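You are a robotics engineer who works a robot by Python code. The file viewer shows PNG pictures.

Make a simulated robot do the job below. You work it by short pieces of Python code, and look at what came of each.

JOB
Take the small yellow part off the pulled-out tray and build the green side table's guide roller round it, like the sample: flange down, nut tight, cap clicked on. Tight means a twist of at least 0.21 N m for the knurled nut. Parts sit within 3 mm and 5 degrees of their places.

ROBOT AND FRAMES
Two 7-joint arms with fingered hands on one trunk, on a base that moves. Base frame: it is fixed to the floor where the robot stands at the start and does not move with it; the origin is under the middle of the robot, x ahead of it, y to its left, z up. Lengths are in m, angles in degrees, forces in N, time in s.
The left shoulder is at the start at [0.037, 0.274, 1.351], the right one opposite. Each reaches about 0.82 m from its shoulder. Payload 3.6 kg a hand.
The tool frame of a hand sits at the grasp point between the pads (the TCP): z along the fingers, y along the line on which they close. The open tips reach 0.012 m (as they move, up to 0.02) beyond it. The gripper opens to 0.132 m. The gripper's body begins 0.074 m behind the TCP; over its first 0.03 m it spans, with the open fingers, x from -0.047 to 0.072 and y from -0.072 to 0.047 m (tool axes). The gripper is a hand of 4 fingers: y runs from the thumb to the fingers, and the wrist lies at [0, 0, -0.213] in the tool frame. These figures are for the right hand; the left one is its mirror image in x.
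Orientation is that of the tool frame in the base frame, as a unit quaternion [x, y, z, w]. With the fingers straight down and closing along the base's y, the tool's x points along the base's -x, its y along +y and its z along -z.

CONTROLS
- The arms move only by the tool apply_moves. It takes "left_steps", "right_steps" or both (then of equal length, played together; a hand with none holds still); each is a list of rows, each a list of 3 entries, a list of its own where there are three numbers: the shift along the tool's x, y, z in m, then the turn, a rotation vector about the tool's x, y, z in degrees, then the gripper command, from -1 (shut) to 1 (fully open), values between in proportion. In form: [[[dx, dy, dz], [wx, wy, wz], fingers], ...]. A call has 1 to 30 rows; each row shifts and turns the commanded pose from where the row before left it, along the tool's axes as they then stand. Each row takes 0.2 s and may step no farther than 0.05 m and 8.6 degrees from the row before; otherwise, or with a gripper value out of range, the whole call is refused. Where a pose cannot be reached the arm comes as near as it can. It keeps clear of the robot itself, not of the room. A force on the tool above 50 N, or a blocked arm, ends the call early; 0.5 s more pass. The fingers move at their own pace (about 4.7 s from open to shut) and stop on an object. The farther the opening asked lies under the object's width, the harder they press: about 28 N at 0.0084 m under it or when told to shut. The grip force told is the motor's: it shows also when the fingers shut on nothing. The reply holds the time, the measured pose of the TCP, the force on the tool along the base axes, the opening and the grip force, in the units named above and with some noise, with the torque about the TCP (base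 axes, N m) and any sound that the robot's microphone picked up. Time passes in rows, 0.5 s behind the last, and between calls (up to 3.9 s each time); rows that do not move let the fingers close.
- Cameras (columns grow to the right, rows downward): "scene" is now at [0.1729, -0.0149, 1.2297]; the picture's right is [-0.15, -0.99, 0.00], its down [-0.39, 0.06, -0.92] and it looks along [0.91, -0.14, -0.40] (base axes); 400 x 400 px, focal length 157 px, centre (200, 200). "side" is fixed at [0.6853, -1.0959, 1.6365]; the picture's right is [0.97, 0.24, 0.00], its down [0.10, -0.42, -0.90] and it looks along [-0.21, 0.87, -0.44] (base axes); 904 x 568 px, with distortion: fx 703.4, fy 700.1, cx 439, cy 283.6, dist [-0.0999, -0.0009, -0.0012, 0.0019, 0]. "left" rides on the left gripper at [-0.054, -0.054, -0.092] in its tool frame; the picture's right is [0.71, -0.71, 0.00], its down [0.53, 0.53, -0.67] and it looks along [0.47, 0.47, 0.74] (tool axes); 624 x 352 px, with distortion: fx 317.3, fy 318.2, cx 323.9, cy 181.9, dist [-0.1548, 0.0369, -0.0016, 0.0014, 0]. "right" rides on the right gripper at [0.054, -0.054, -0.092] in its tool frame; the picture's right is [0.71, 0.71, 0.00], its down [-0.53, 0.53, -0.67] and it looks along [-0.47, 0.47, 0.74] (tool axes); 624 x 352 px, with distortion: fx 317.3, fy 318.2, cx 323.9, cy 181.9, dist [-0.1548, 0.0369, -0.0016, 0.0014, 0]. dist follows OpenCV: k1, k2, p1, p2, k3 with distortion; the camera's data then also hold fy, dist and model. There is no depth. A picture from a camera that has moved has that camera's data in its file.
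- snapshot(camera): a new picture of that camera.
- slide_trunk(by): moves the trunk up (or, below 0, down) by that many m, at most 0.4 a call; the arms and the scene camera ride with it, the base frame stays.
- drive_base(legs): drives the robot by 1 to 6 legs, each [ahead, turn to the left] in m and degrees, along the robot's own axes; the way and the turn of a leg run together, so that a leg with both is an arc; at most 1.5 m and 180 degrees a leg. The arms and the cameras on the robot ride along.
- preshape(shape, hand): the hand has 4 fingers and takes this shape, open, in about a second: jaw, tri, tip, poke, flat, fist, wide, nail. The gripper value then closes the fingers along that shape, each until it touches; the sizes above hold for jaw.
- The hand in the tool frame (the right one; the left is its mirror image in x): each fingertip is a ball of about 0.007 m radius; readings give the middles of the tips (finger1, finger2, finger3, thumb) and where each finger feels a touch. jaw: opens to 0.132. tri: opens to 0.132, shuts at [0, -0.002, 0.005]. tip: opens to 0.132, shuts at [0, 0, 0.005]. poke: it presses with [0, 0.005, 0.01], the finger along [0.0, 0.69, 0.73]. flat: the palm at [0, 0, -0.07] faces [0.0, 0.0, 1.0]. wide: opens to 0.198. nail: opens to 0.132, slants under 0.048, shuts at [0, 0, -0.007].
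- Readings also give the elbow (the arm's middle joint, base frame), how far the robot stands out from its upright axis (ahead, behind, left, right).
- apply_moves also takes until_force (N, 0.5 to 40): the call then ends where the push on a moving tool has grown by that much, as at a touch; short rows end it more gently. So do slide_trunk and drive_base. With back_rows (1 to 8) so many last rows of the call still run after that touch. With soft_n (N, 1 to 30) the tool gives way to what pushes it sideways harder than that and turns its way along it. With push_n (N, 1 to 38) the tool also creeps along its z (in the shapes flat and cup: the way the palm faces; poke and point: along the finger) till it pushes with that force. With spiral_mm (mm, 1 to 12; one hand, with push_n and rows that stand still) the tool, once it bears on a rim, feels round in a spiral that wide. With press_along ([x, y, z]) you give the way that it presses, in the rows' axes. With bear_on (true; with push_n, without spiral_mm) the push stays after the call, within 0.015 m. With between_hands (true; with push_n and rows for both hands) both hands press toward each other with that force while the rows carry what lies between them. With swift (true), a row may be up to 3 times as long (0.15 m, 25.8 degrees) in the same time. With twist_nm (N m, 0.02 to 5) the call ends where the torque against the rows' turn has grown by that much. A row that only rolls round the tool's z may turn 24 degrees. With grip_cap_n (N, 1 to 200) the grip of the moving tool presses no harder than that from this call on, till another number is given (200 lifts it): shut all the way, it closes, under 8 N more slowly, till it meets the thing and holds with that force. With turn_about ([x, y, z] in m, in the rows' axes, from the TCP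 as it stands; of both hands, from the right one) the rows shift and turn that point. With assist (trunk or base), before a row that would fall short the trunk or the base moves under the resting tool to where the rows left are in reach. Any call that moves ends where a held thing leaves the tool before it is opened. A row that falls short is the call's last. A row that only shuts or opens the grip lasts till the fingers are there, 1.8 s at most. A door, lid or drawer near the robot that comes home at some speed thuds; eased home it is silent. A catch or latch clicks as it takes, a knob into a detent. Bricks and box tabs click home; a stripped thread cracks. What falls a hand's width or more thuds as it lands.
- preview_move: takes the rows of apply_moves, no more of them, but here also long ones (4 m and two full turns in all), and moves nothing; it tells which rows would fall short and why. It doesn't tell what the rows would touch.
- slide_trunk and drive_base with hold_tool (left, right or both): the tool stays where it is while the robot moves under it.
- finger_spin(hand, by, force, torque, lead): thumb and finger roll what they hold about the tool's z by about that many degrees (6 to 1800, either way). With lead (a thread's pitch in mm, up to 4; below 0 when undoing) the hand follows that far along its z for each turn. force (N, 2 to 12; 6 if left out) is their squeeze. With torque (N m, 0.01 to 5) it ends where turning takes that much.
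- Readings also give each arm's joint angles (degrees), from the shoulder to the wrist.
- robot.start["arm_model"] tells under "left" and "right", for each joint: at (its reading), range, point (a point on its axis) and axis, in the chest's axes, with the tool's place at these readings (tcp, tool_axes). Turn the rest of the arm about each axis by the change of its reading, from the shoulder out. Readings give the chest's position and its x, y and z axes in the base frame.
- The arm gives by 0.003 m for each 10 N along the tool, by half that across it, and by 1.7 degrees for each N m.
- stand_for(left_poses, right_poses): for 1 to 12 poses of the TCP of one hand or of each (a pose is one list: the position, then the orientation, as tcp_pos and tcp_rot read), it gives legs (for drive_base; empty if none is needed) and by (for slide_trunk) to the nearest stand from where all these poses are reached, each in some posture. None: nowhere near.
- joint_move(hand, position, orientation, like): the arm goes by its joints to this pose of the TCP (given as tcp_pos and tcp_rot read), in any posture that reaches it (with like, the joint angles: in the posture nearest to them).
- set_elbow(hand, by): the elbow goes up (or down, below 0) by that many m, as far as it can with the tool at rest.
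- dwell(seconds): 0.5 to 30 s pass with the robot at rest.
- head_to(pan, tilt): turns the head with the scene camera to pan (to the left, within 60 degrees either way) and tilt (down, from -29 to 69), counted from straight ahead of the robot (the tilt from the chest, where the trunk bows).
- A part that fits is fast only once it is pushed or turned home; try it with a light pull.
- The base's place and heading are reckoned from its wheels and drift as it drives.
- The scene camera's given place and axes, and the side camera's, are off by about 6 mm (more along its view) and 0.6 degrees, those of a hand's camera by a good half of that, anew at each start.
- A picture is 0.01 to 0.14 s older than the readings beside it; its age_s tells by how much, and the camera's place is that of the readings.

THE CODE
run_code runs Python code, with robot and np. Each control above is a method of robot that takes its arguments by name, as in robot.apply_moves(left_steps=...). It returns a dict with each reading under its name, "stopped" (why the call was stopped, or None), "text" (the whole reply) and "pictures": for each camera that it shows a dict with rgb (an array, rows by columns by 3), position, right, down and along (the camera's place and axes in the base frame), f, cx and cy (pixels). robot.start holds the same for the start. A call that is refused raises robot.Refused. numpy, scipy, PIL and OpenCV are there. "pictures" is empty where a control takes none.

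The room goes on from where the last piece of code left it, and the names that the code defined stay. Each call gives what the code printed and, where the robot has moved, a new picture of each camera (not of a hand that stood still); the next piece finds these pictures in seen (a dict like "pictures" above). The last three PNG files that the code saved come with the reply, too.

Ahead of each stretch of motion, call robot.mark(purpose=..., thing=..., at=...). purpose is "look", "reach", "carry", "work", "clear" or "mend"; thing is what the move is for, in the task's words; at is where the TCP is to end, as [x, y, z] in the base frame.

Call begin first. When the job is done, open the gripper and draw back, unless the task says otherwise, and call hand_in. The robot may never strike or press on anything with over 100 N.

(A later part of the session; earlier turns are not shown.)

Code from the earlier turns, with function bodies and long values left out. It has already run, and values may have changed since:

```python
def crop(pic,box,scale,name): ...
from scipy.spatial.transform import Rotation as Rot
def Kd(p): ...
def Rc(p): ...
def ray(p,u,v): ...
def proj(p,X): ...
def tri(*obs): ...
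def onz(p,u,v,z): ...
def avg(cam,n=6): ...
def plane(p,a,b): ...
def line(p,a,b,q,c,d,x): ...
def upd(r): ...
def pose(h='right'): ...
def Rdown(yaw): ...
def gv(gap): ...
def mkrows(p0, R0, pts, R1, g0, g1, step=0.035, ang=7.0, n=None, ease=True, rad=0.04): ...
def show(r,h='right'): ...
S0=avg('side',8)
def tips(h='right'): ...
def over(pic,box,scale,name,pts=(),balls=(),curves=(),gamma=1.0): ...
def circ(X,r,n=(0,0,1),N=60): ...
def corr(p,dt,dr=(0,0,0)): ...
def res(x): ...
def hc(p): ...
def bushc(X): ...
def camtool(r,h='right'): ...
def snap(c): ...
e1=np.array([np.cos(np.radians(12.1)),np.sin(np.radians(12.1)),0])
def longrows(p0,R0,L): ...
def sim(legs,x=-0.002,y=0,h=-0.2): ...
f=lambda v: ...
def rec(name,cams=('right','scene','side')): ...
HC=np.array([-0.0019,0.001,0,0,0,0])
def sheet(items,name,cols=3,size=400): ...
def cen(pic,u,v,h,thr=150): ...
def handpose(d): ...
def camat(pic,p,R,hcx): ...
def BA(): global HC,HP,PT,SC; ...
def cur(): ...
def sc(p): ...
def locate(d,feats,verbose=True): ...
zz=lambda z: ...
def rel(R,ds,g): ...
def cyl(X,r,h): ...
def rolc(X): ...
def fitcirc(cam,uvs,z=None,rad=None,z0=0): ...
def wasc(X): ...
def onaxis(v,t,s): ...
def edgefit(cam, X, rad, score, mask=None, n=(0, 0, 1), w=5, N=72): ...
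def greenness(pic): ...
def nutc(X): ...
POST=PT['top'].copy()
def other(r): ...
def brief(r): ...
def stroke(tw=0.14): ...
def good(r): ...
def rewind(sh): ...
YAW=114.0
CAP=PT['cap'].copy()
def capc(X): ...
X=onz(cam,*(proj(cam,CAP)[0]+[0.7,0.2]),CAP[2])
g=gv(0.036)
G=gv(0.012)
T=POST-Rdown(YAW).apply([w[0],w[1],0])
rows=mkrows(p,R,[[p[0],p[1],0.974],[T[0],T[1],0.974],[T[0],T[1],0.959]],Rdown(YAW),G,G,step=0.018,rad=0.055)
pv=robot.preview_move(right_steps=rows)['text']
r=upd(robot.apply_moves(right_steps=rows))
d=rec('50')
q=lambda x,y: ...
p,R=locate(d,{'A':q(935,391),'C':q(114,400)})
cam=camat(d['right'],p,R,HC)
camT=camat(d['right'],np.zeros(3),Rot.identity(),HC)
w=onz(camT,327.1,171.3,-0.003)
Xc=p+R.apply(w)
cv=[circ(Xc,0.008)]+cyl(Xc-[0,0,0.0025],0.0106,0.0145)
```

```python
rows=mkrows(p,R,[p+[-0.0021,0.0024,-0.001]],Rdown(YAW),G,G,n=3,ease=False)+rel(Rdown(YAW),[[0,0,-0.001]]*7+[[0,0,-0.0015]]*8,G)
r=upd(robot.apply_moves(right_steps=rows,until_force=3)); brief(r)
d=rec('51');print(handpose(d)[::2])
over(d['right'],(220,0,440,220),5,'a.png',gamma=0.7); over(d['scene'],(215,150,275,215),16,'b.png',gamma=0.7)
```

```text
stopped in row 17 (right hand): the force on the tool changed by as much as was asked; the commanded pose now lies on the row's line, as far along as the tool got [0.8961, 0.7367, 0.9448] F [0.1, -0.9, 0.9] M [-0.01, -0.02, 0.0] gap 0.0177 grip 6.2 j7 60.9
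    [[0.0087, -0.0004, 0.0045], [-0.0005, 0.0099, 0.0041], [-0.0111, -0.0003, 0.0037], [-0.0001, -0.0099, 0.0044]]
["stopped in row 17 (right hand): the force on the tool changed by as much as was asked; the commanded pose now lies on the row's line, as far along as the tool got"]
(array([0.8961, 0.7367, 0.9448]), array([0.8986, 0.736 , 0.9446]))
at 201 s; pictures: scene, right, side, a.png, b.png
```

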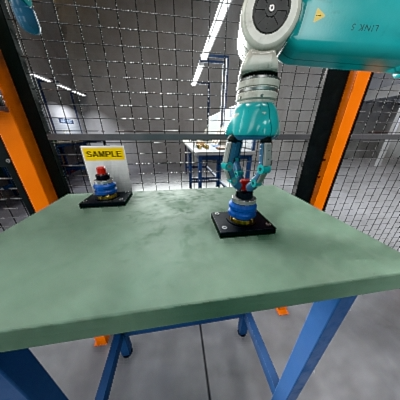

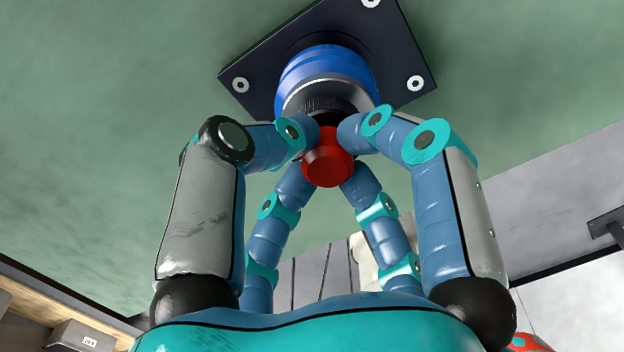

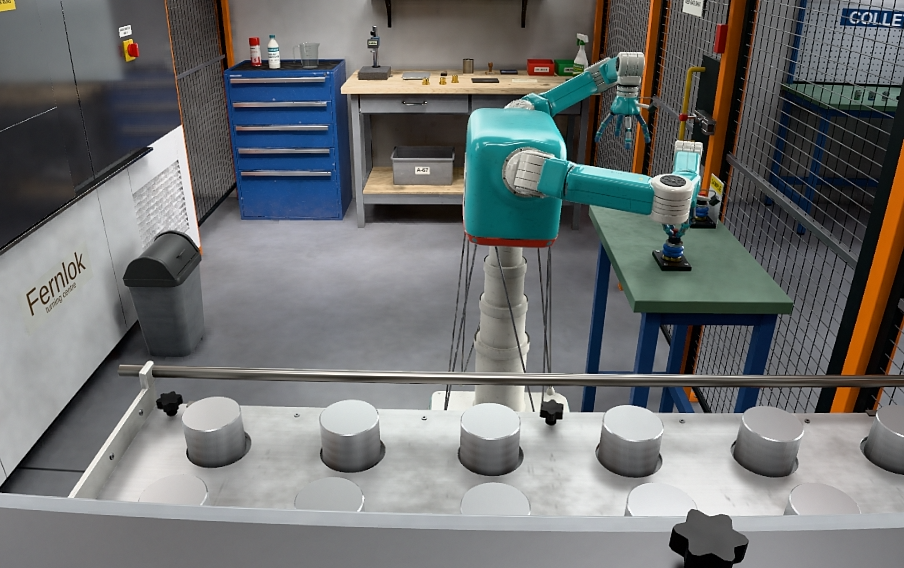

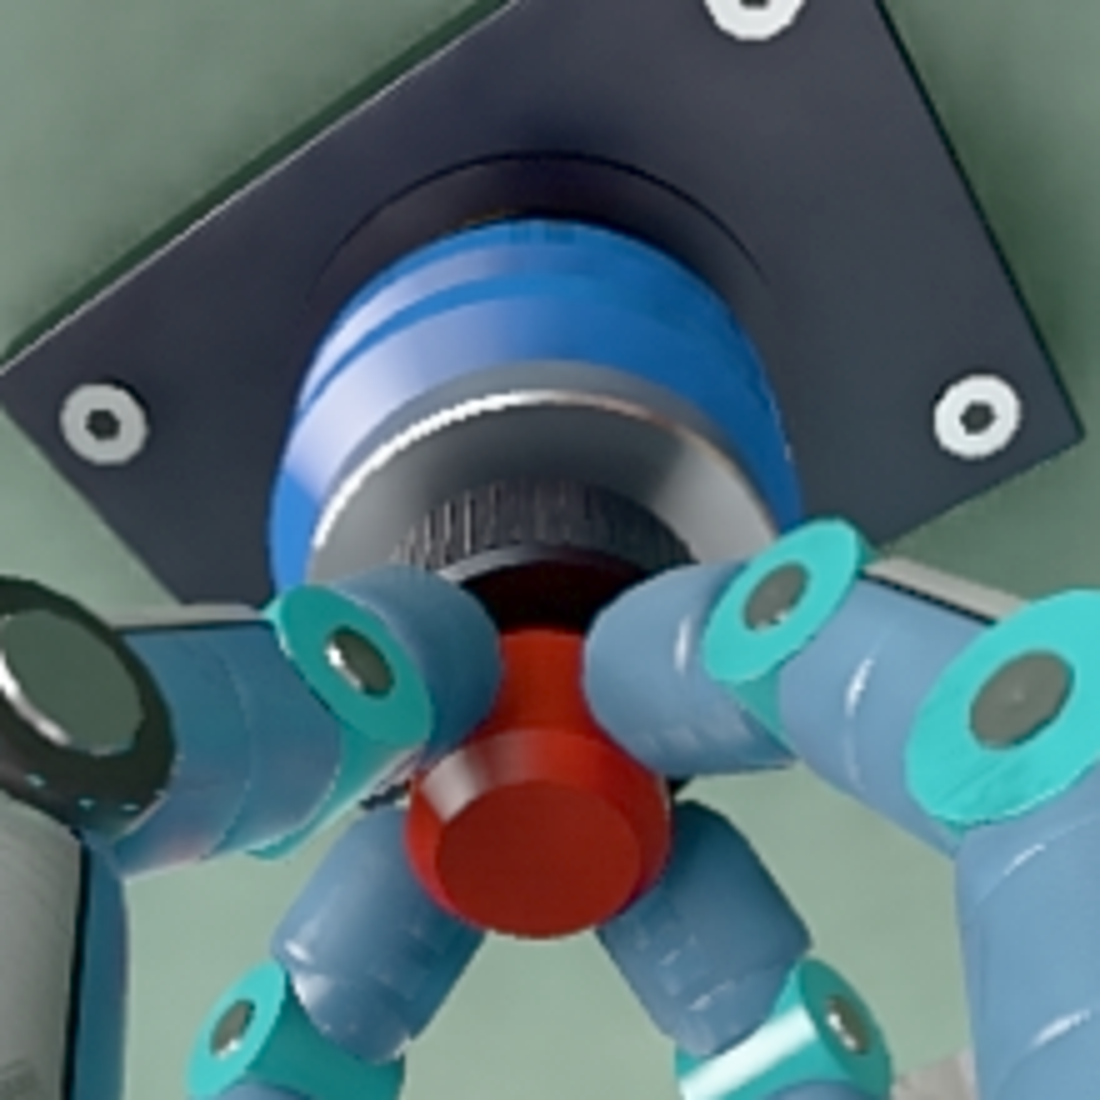

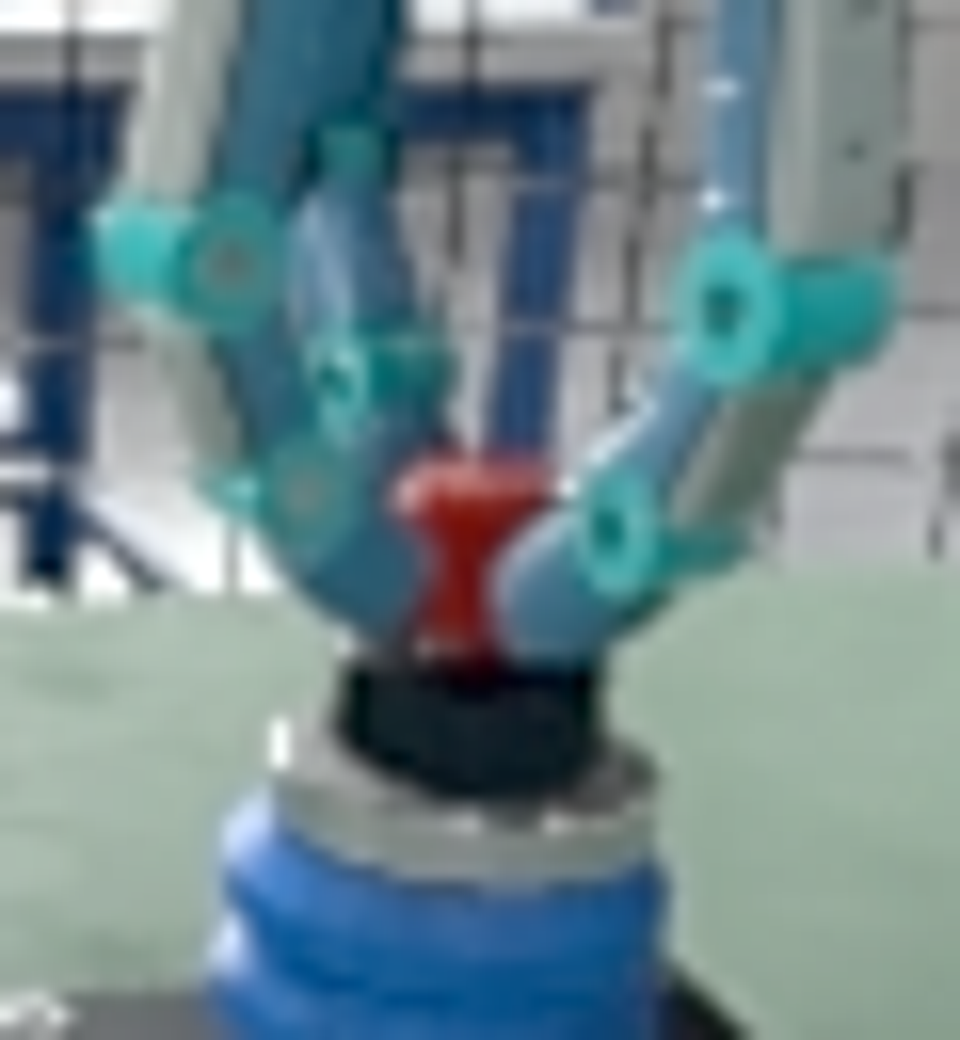

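```python
robot.mark(purpose='work',thing='red cap',at=[0.898,0.7365,0.941])
G=gv(0.010)
rows=[[[0,0,0],[0,0,0],G]]*2+rel(Rdown(YAW),[[0,0,-0.001]]*16,G)
r=upd(robot.apply_moves(right_steps=rows,until_force=16,grip_cap_n=15)); brief(r)
d=rec('52');print(handpose(d)[::2])
over(d['right'],(220,0,440,220),5,'a.png',gamma=0.7); over(d['scene'],(215,150,275,215),16,'b.png',gamma=0.7)
```

```text
stopped in row 15 (right hand): the force on the tool changed by as much as was asked; the commanded pose now lies on the row's line, as far along as the tool got [0.8983, 0.7366, 0.9408] F [-1.9, -1.3, 3.1] M [0.0, 0.01, 0.03] gap 0.019 grip 14.9 j7 60.9
    [[0.0086, 0.0001, 0.0041], [0.0001, 0.0111, 0.0037], [-0.011, -0.0002, 0.0047], [0.0001, -0.0102, 0.0039]]
['heard: snap', "stopped in row 15 (right hand): the force on the tool changed by as much as was asked; the commanded pose now lies on the row's line, as far along as the tool got"]
(array([0.8983, 0.7366, 0.9408]), array([0.8991, 0.7365, 0.9422]))
at 204 s; pictures: scene, side, a.png, b.png
```

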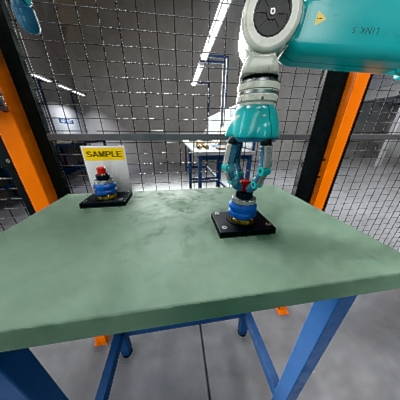

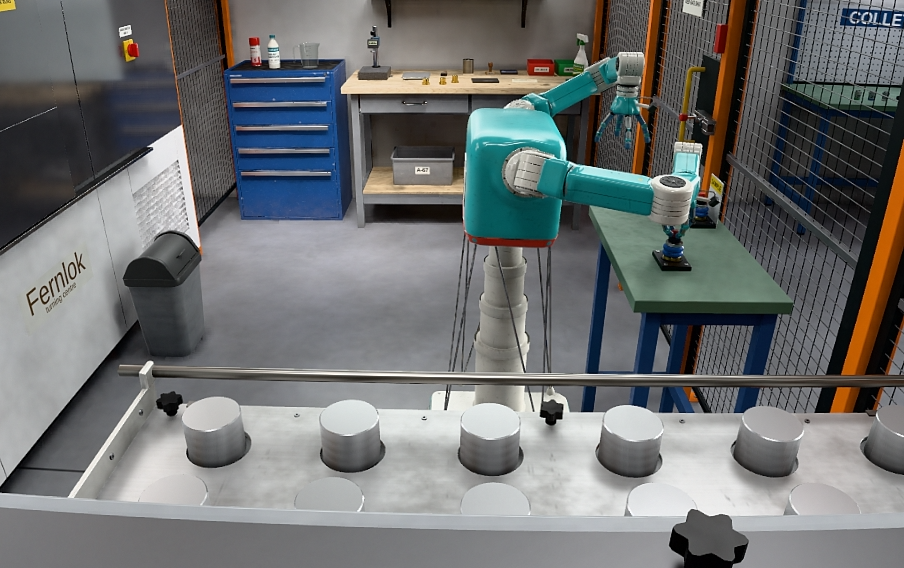

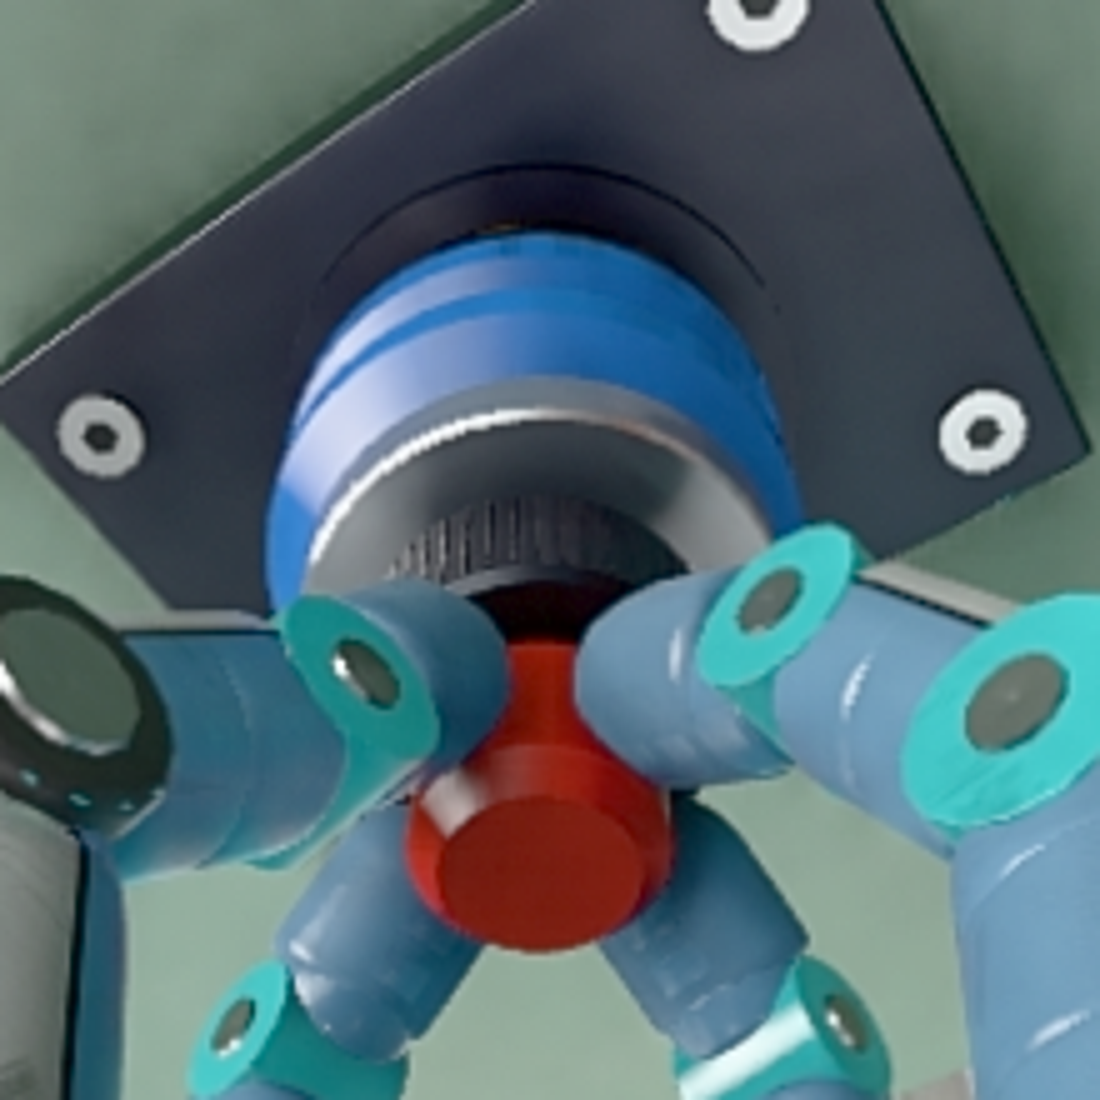

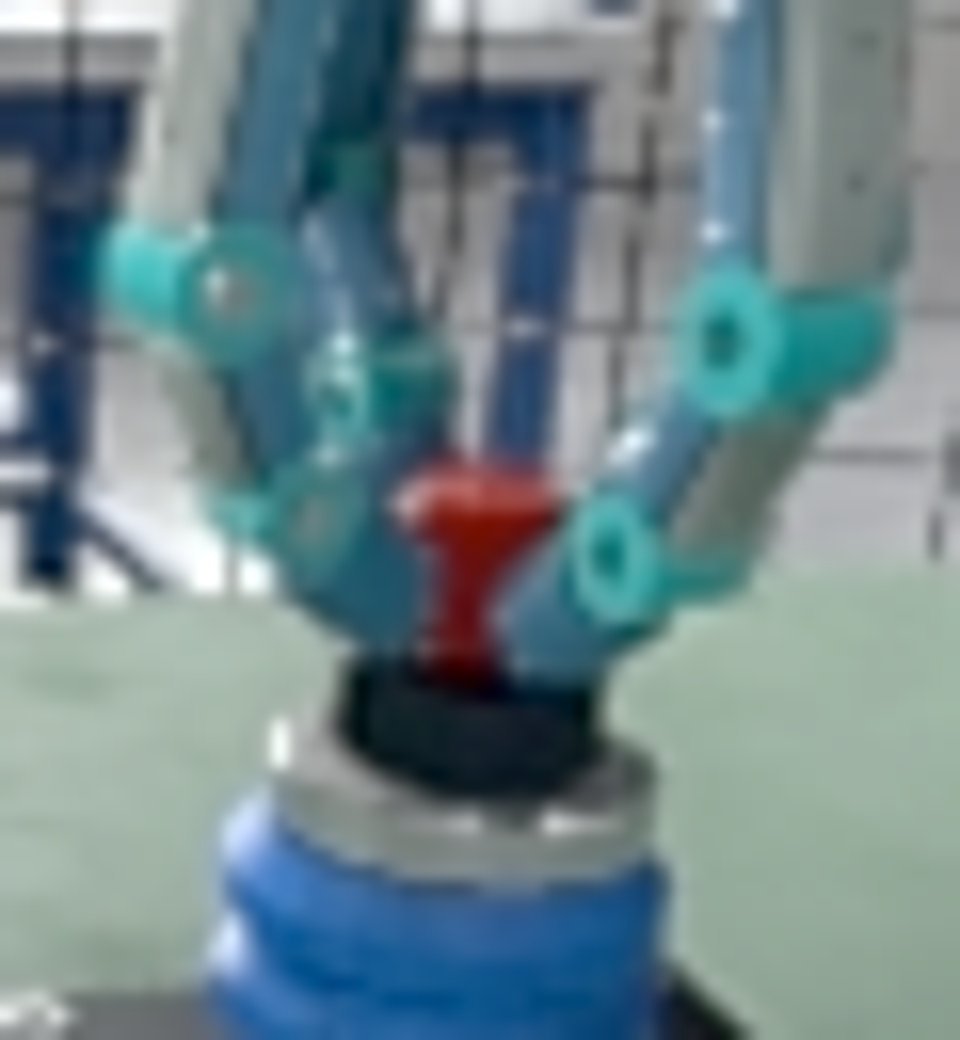

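```python
rows=rel(Rdown(YAW),[[-0.0001,-0.00007,0.00075]]*4,G)+[[[0,0,0],[0,0,0],G]]*2
r=upd(robot.apply_moves(right_steps=rows,until_force=7.5)); brief(r);print(r.get('right_mean force'))
d=rec('53');print(handpose(d)[::2])
over(d['right'],(220,0,440,220),5,'a.png',gamma=0.7); over(d['scene'],(215,150,275,215),16,'b.png',gamma=0.7)
```

```text
None [0.8982, 0.7365, 0.9413] F [0.1, -0.6, -3.2] M [0.02, 0.01, 0.01] gap 0.0188 grip 14.3 j7 61.1
    [[0.0082, 0.0001, 0.0029], [0.0001, 0.0098, 0.0039], [-0.011, -0.0004, 0.0033], [0.0002, -0.0098, 0.0041]]
[]
[-0.17, -0.46, -3.6]
(array([0.8982, 0.7365, 0.9413]), array([0.899 , 0.7364, 0.9427]))
at 206 s; pictures: scene, side, a.png, b.png
```

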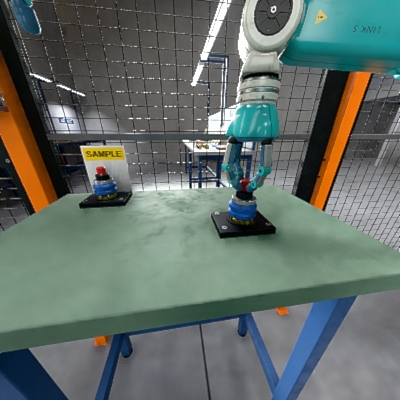

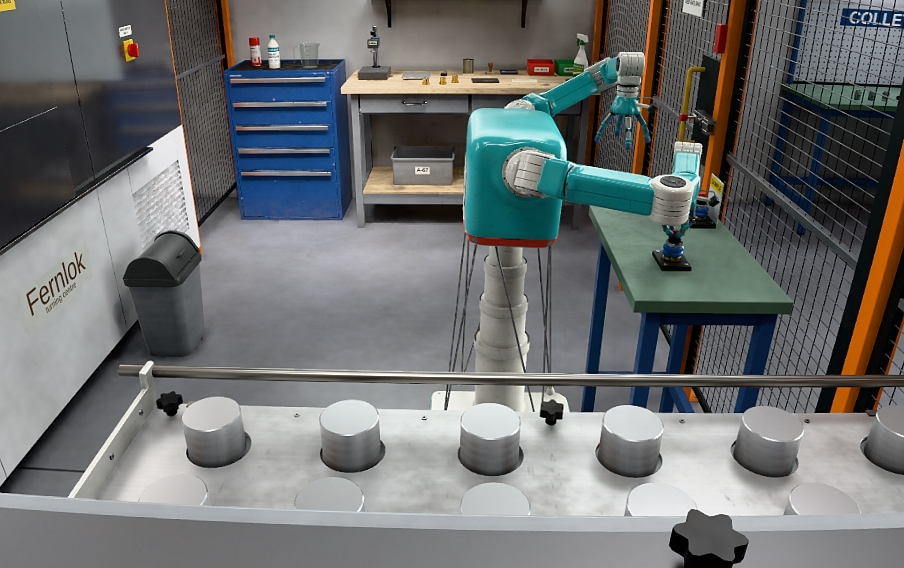

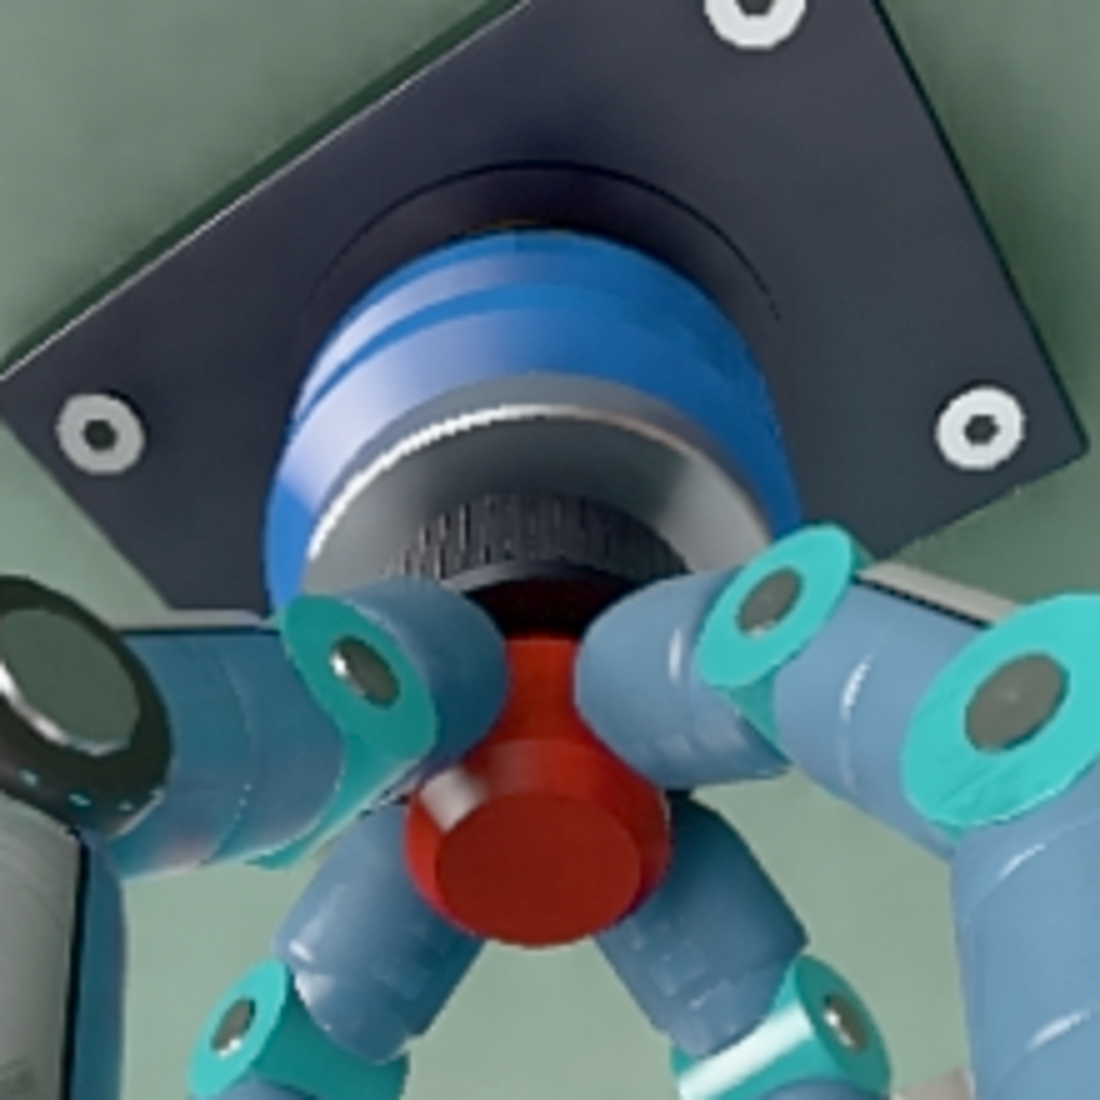

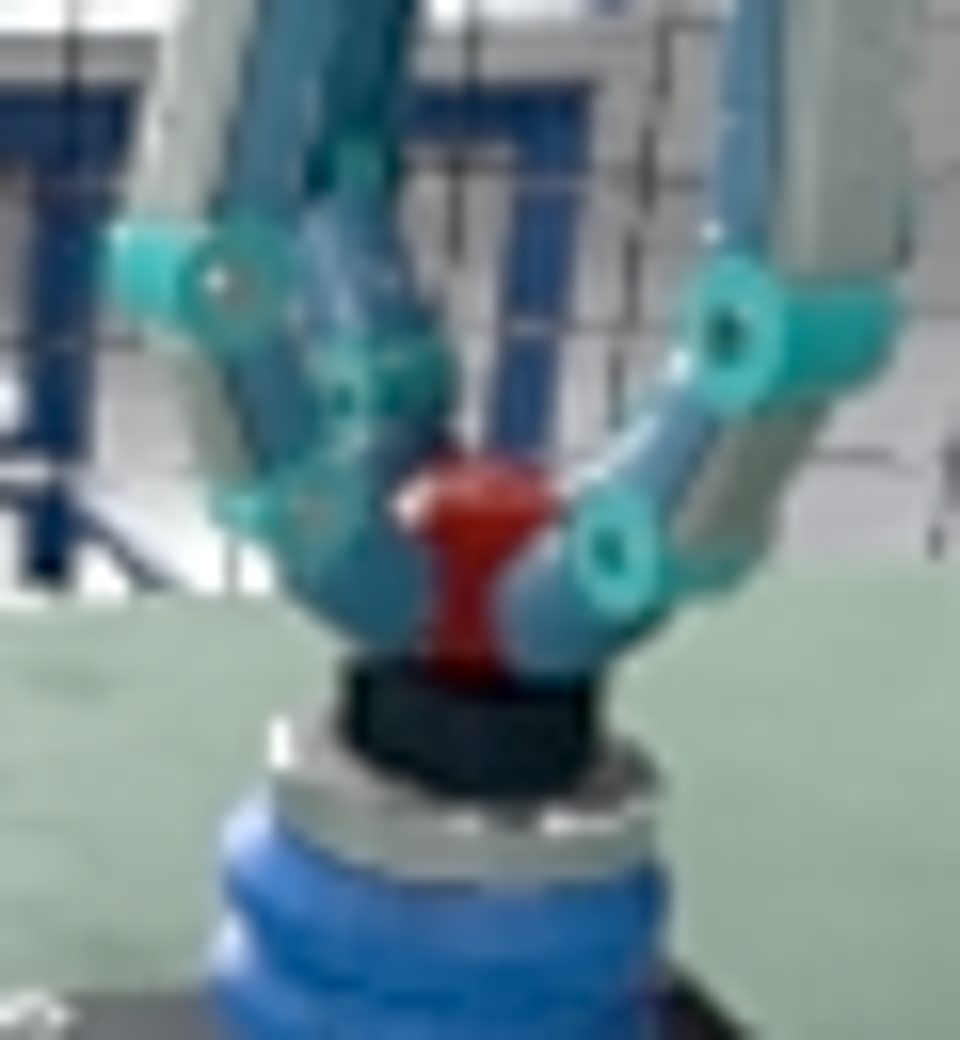

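```python
p,R=cur()
E_=[0.885,0.685,1.06]
robot.mark(purpose='clear',thing='red cap',at=E_)
rows=[[[0,0,0.0015],[0,0,0],gv(0.03)],[[0,0,0],[0,0,0],gv(0.036)]]+mkrows(p,R,[[p[0],p[1],1.02],E_],Rdown(YAW),gv(0.045),1.0,step=0.016,rad=0.04)
r=upd(robot.apply_moves(right_steps=rows)); brief(r)
d=rec('54');C54=avg('scene',8);S54=avg('side',8)
over(C54,(70,150,140,220),12,'a.png',gamma=0.7);over(C54,(205,165,285,245),12,'b.png',gamma=0.7);over(S54,(630,175,740,280),9,'c.png',gamma=0.7)
```

```text
None [0.8851, 0.6866, 1.0603] F [0.2, 0.7, -0.2] M [0.01, 0.02, 0.0] gap 0.1317 grip 0.1 j7 59.0
    None
[]
at 210 s; pictures: scene, right, side, a.png, b.png, c.png
```

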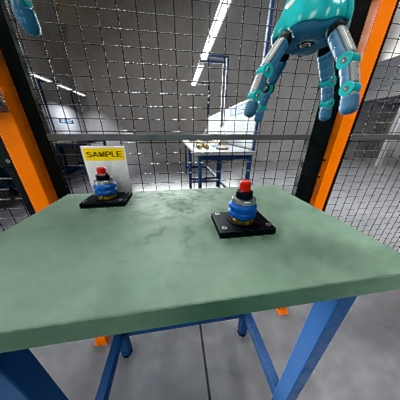

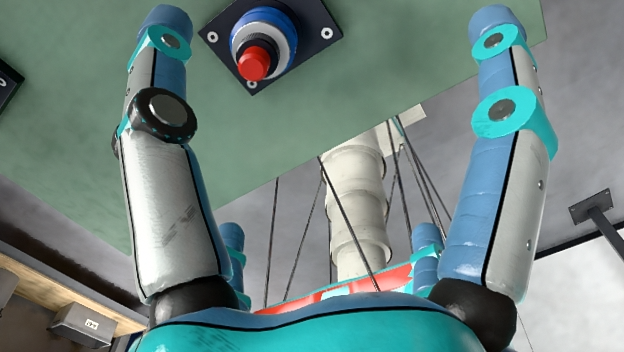

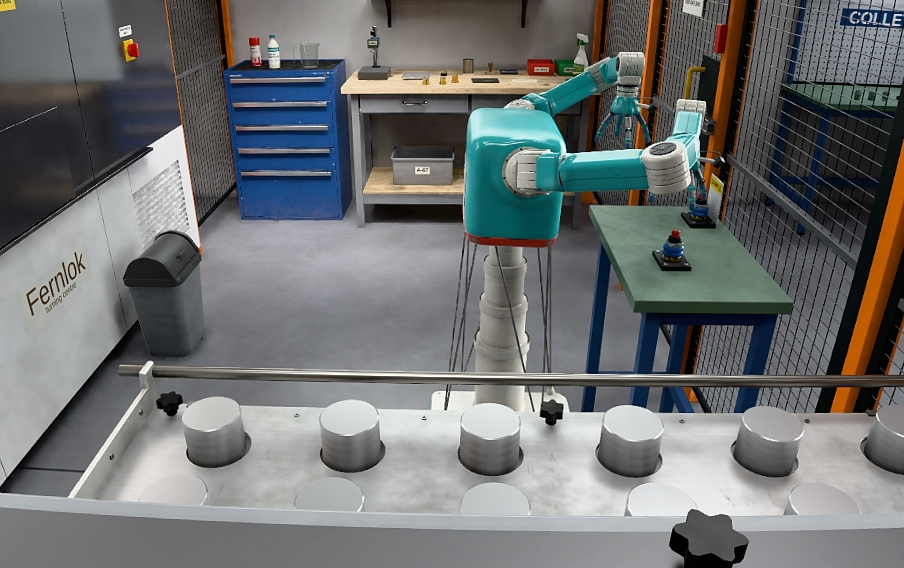

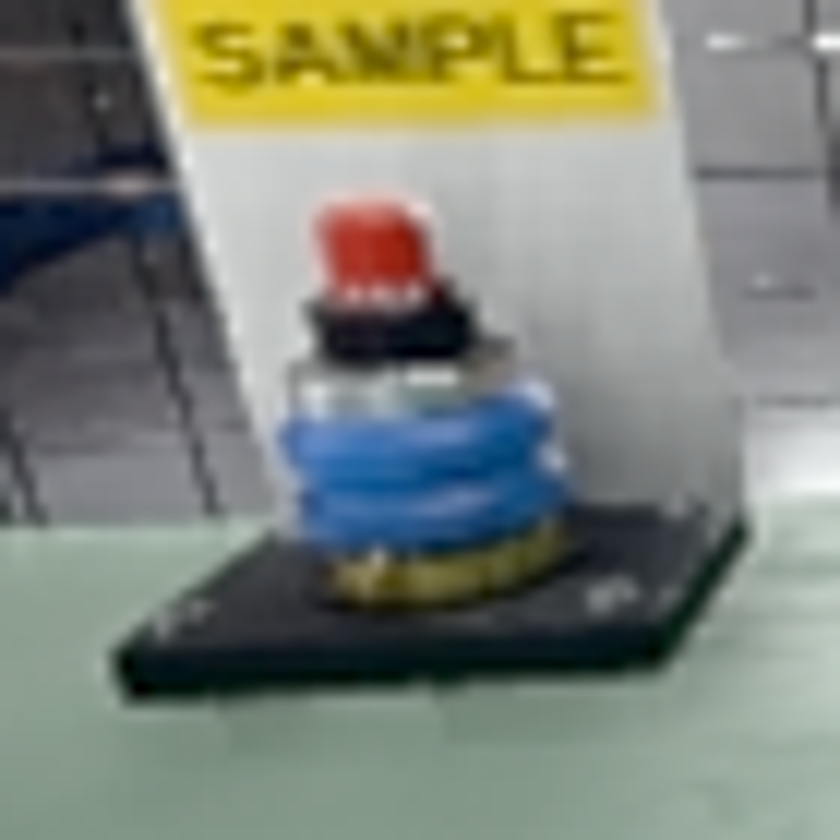

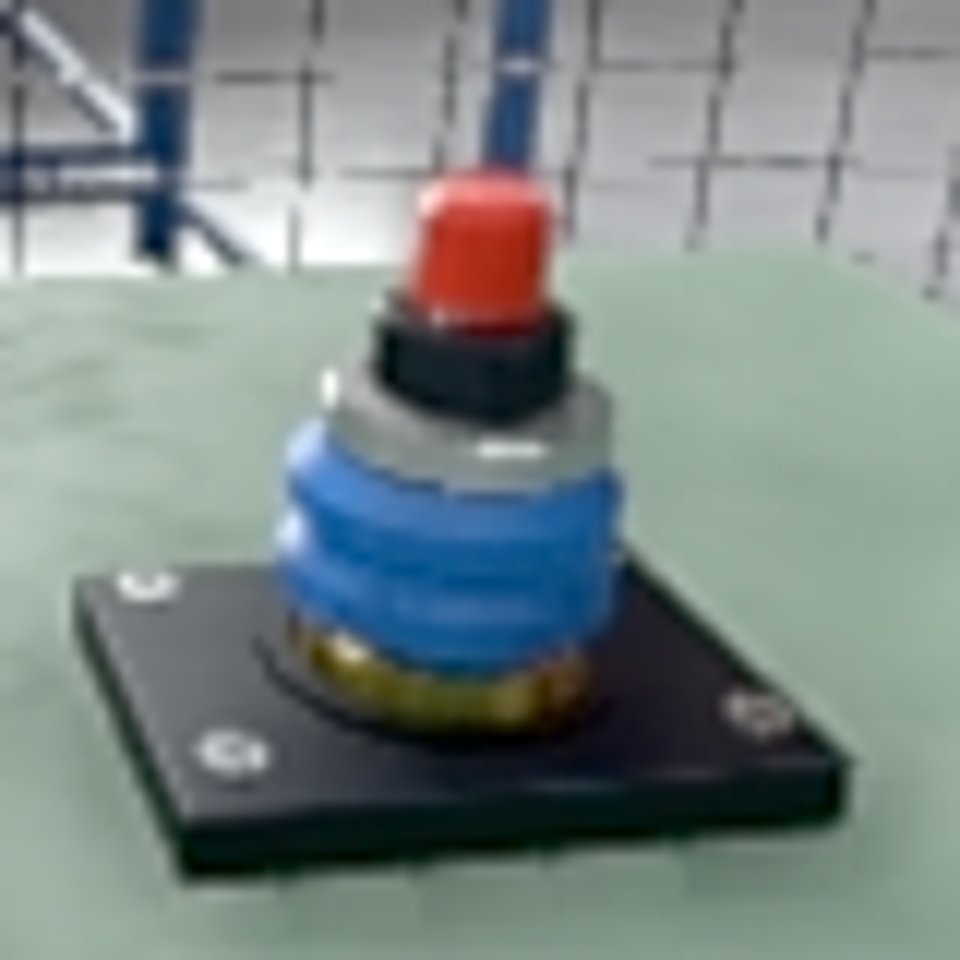

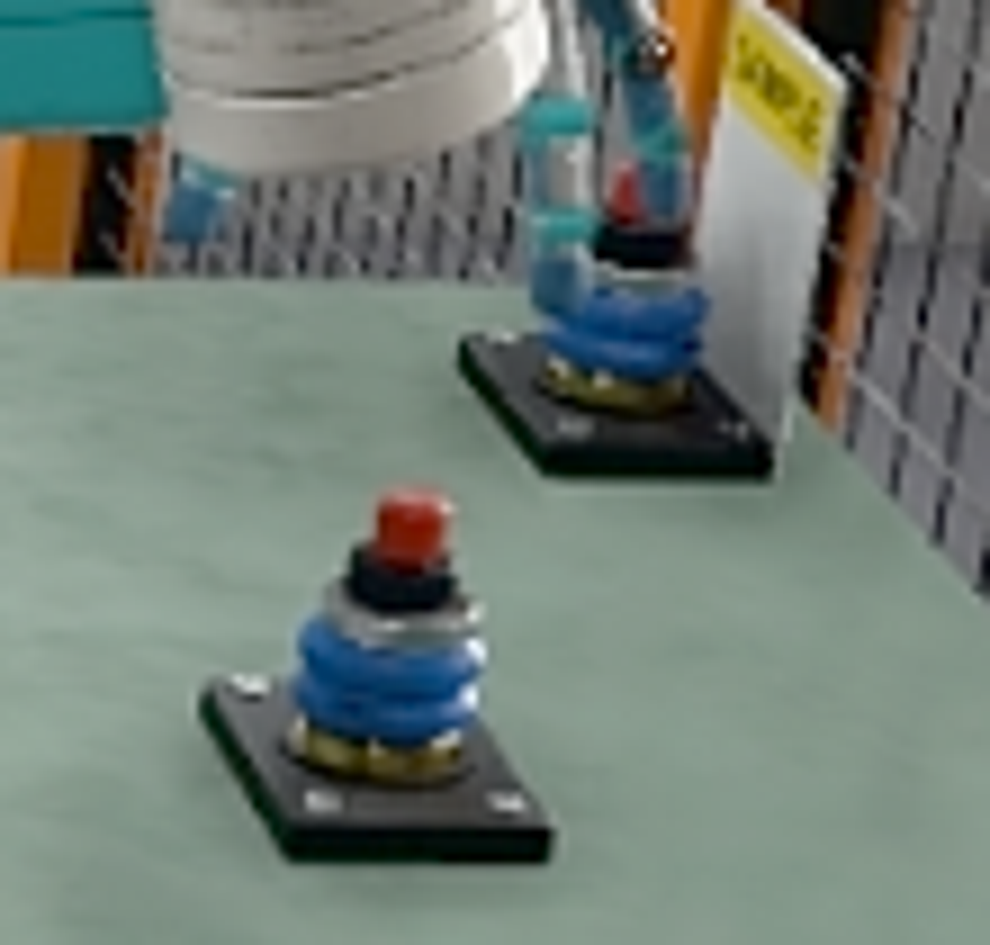

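```python
cs=sc(C54)
def stack(xy): return [circ([xy[0],xy[1],z],rr) for z,rr in [(0.9465,0.008),(0.9295,0.0106),(0.927,0.0158),(0.914,0.0228),(0.899,0.027),(0.879,0.027),(0.866,0.023)]]
a=onz(cs,70+185/12-.5,150+612/12-.5,PT['A'][2]);b=onz(cs,70+610/12-.5,150+593/12-.5,PT['A'][2]);print(a,b,np.linalg.norm(a-b),np.linalg.norm(PT['A']-PT['D']))
SM=(a+b)/2+e1*0.0278;print(SM)
def height(u,v,xy):
    o,rr=ray(cs,u,v);t=(np.array(xy[:2])-o[:2])@rr[:2]/(rr[:2]@rr[:2]);return (o+t*rr)[2]
print('cap top sample/built',height(70+368/12-.5,150+205/12-.5,SM),height(205+486/12-.5,165+180/12-.5,POST))
p,R=cur();ch=camat(d['right'],p,R,HC)
sheet([(cs,104,185,22,0.7,stack(SM)),(cs,242,203,30,0.7,stack(POST)),(ch,260,48,48,0.7,stack(POST))],'a.png')
print(np.abs(S54['rgb'][420:515,:380].astype(int)-S0['rgb'][420:515,:380]).mean(),np.abs(S54['rgb'][420:515,450:].astype(int)-S0['rgb'][420:515,450:]).mean())
```

```text
[0.9643 1.1241 0.8664] [0.9806 1.0385 0.8664] 0.08718785445595864 0.0875682154089223
[0.9996 1.0871 0.8664]
cap top sample/built 0.9473341456530731 0.9491933402966773
13.92909510618652 2.8718448102635445
at 210 s; pictures: a.png
```

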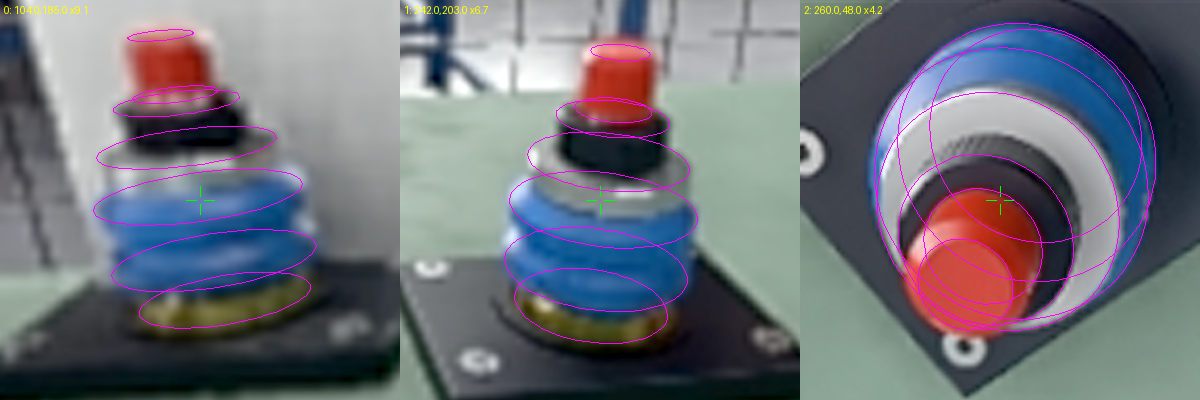

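Request:
hand_in()

```text
Handed in.
```

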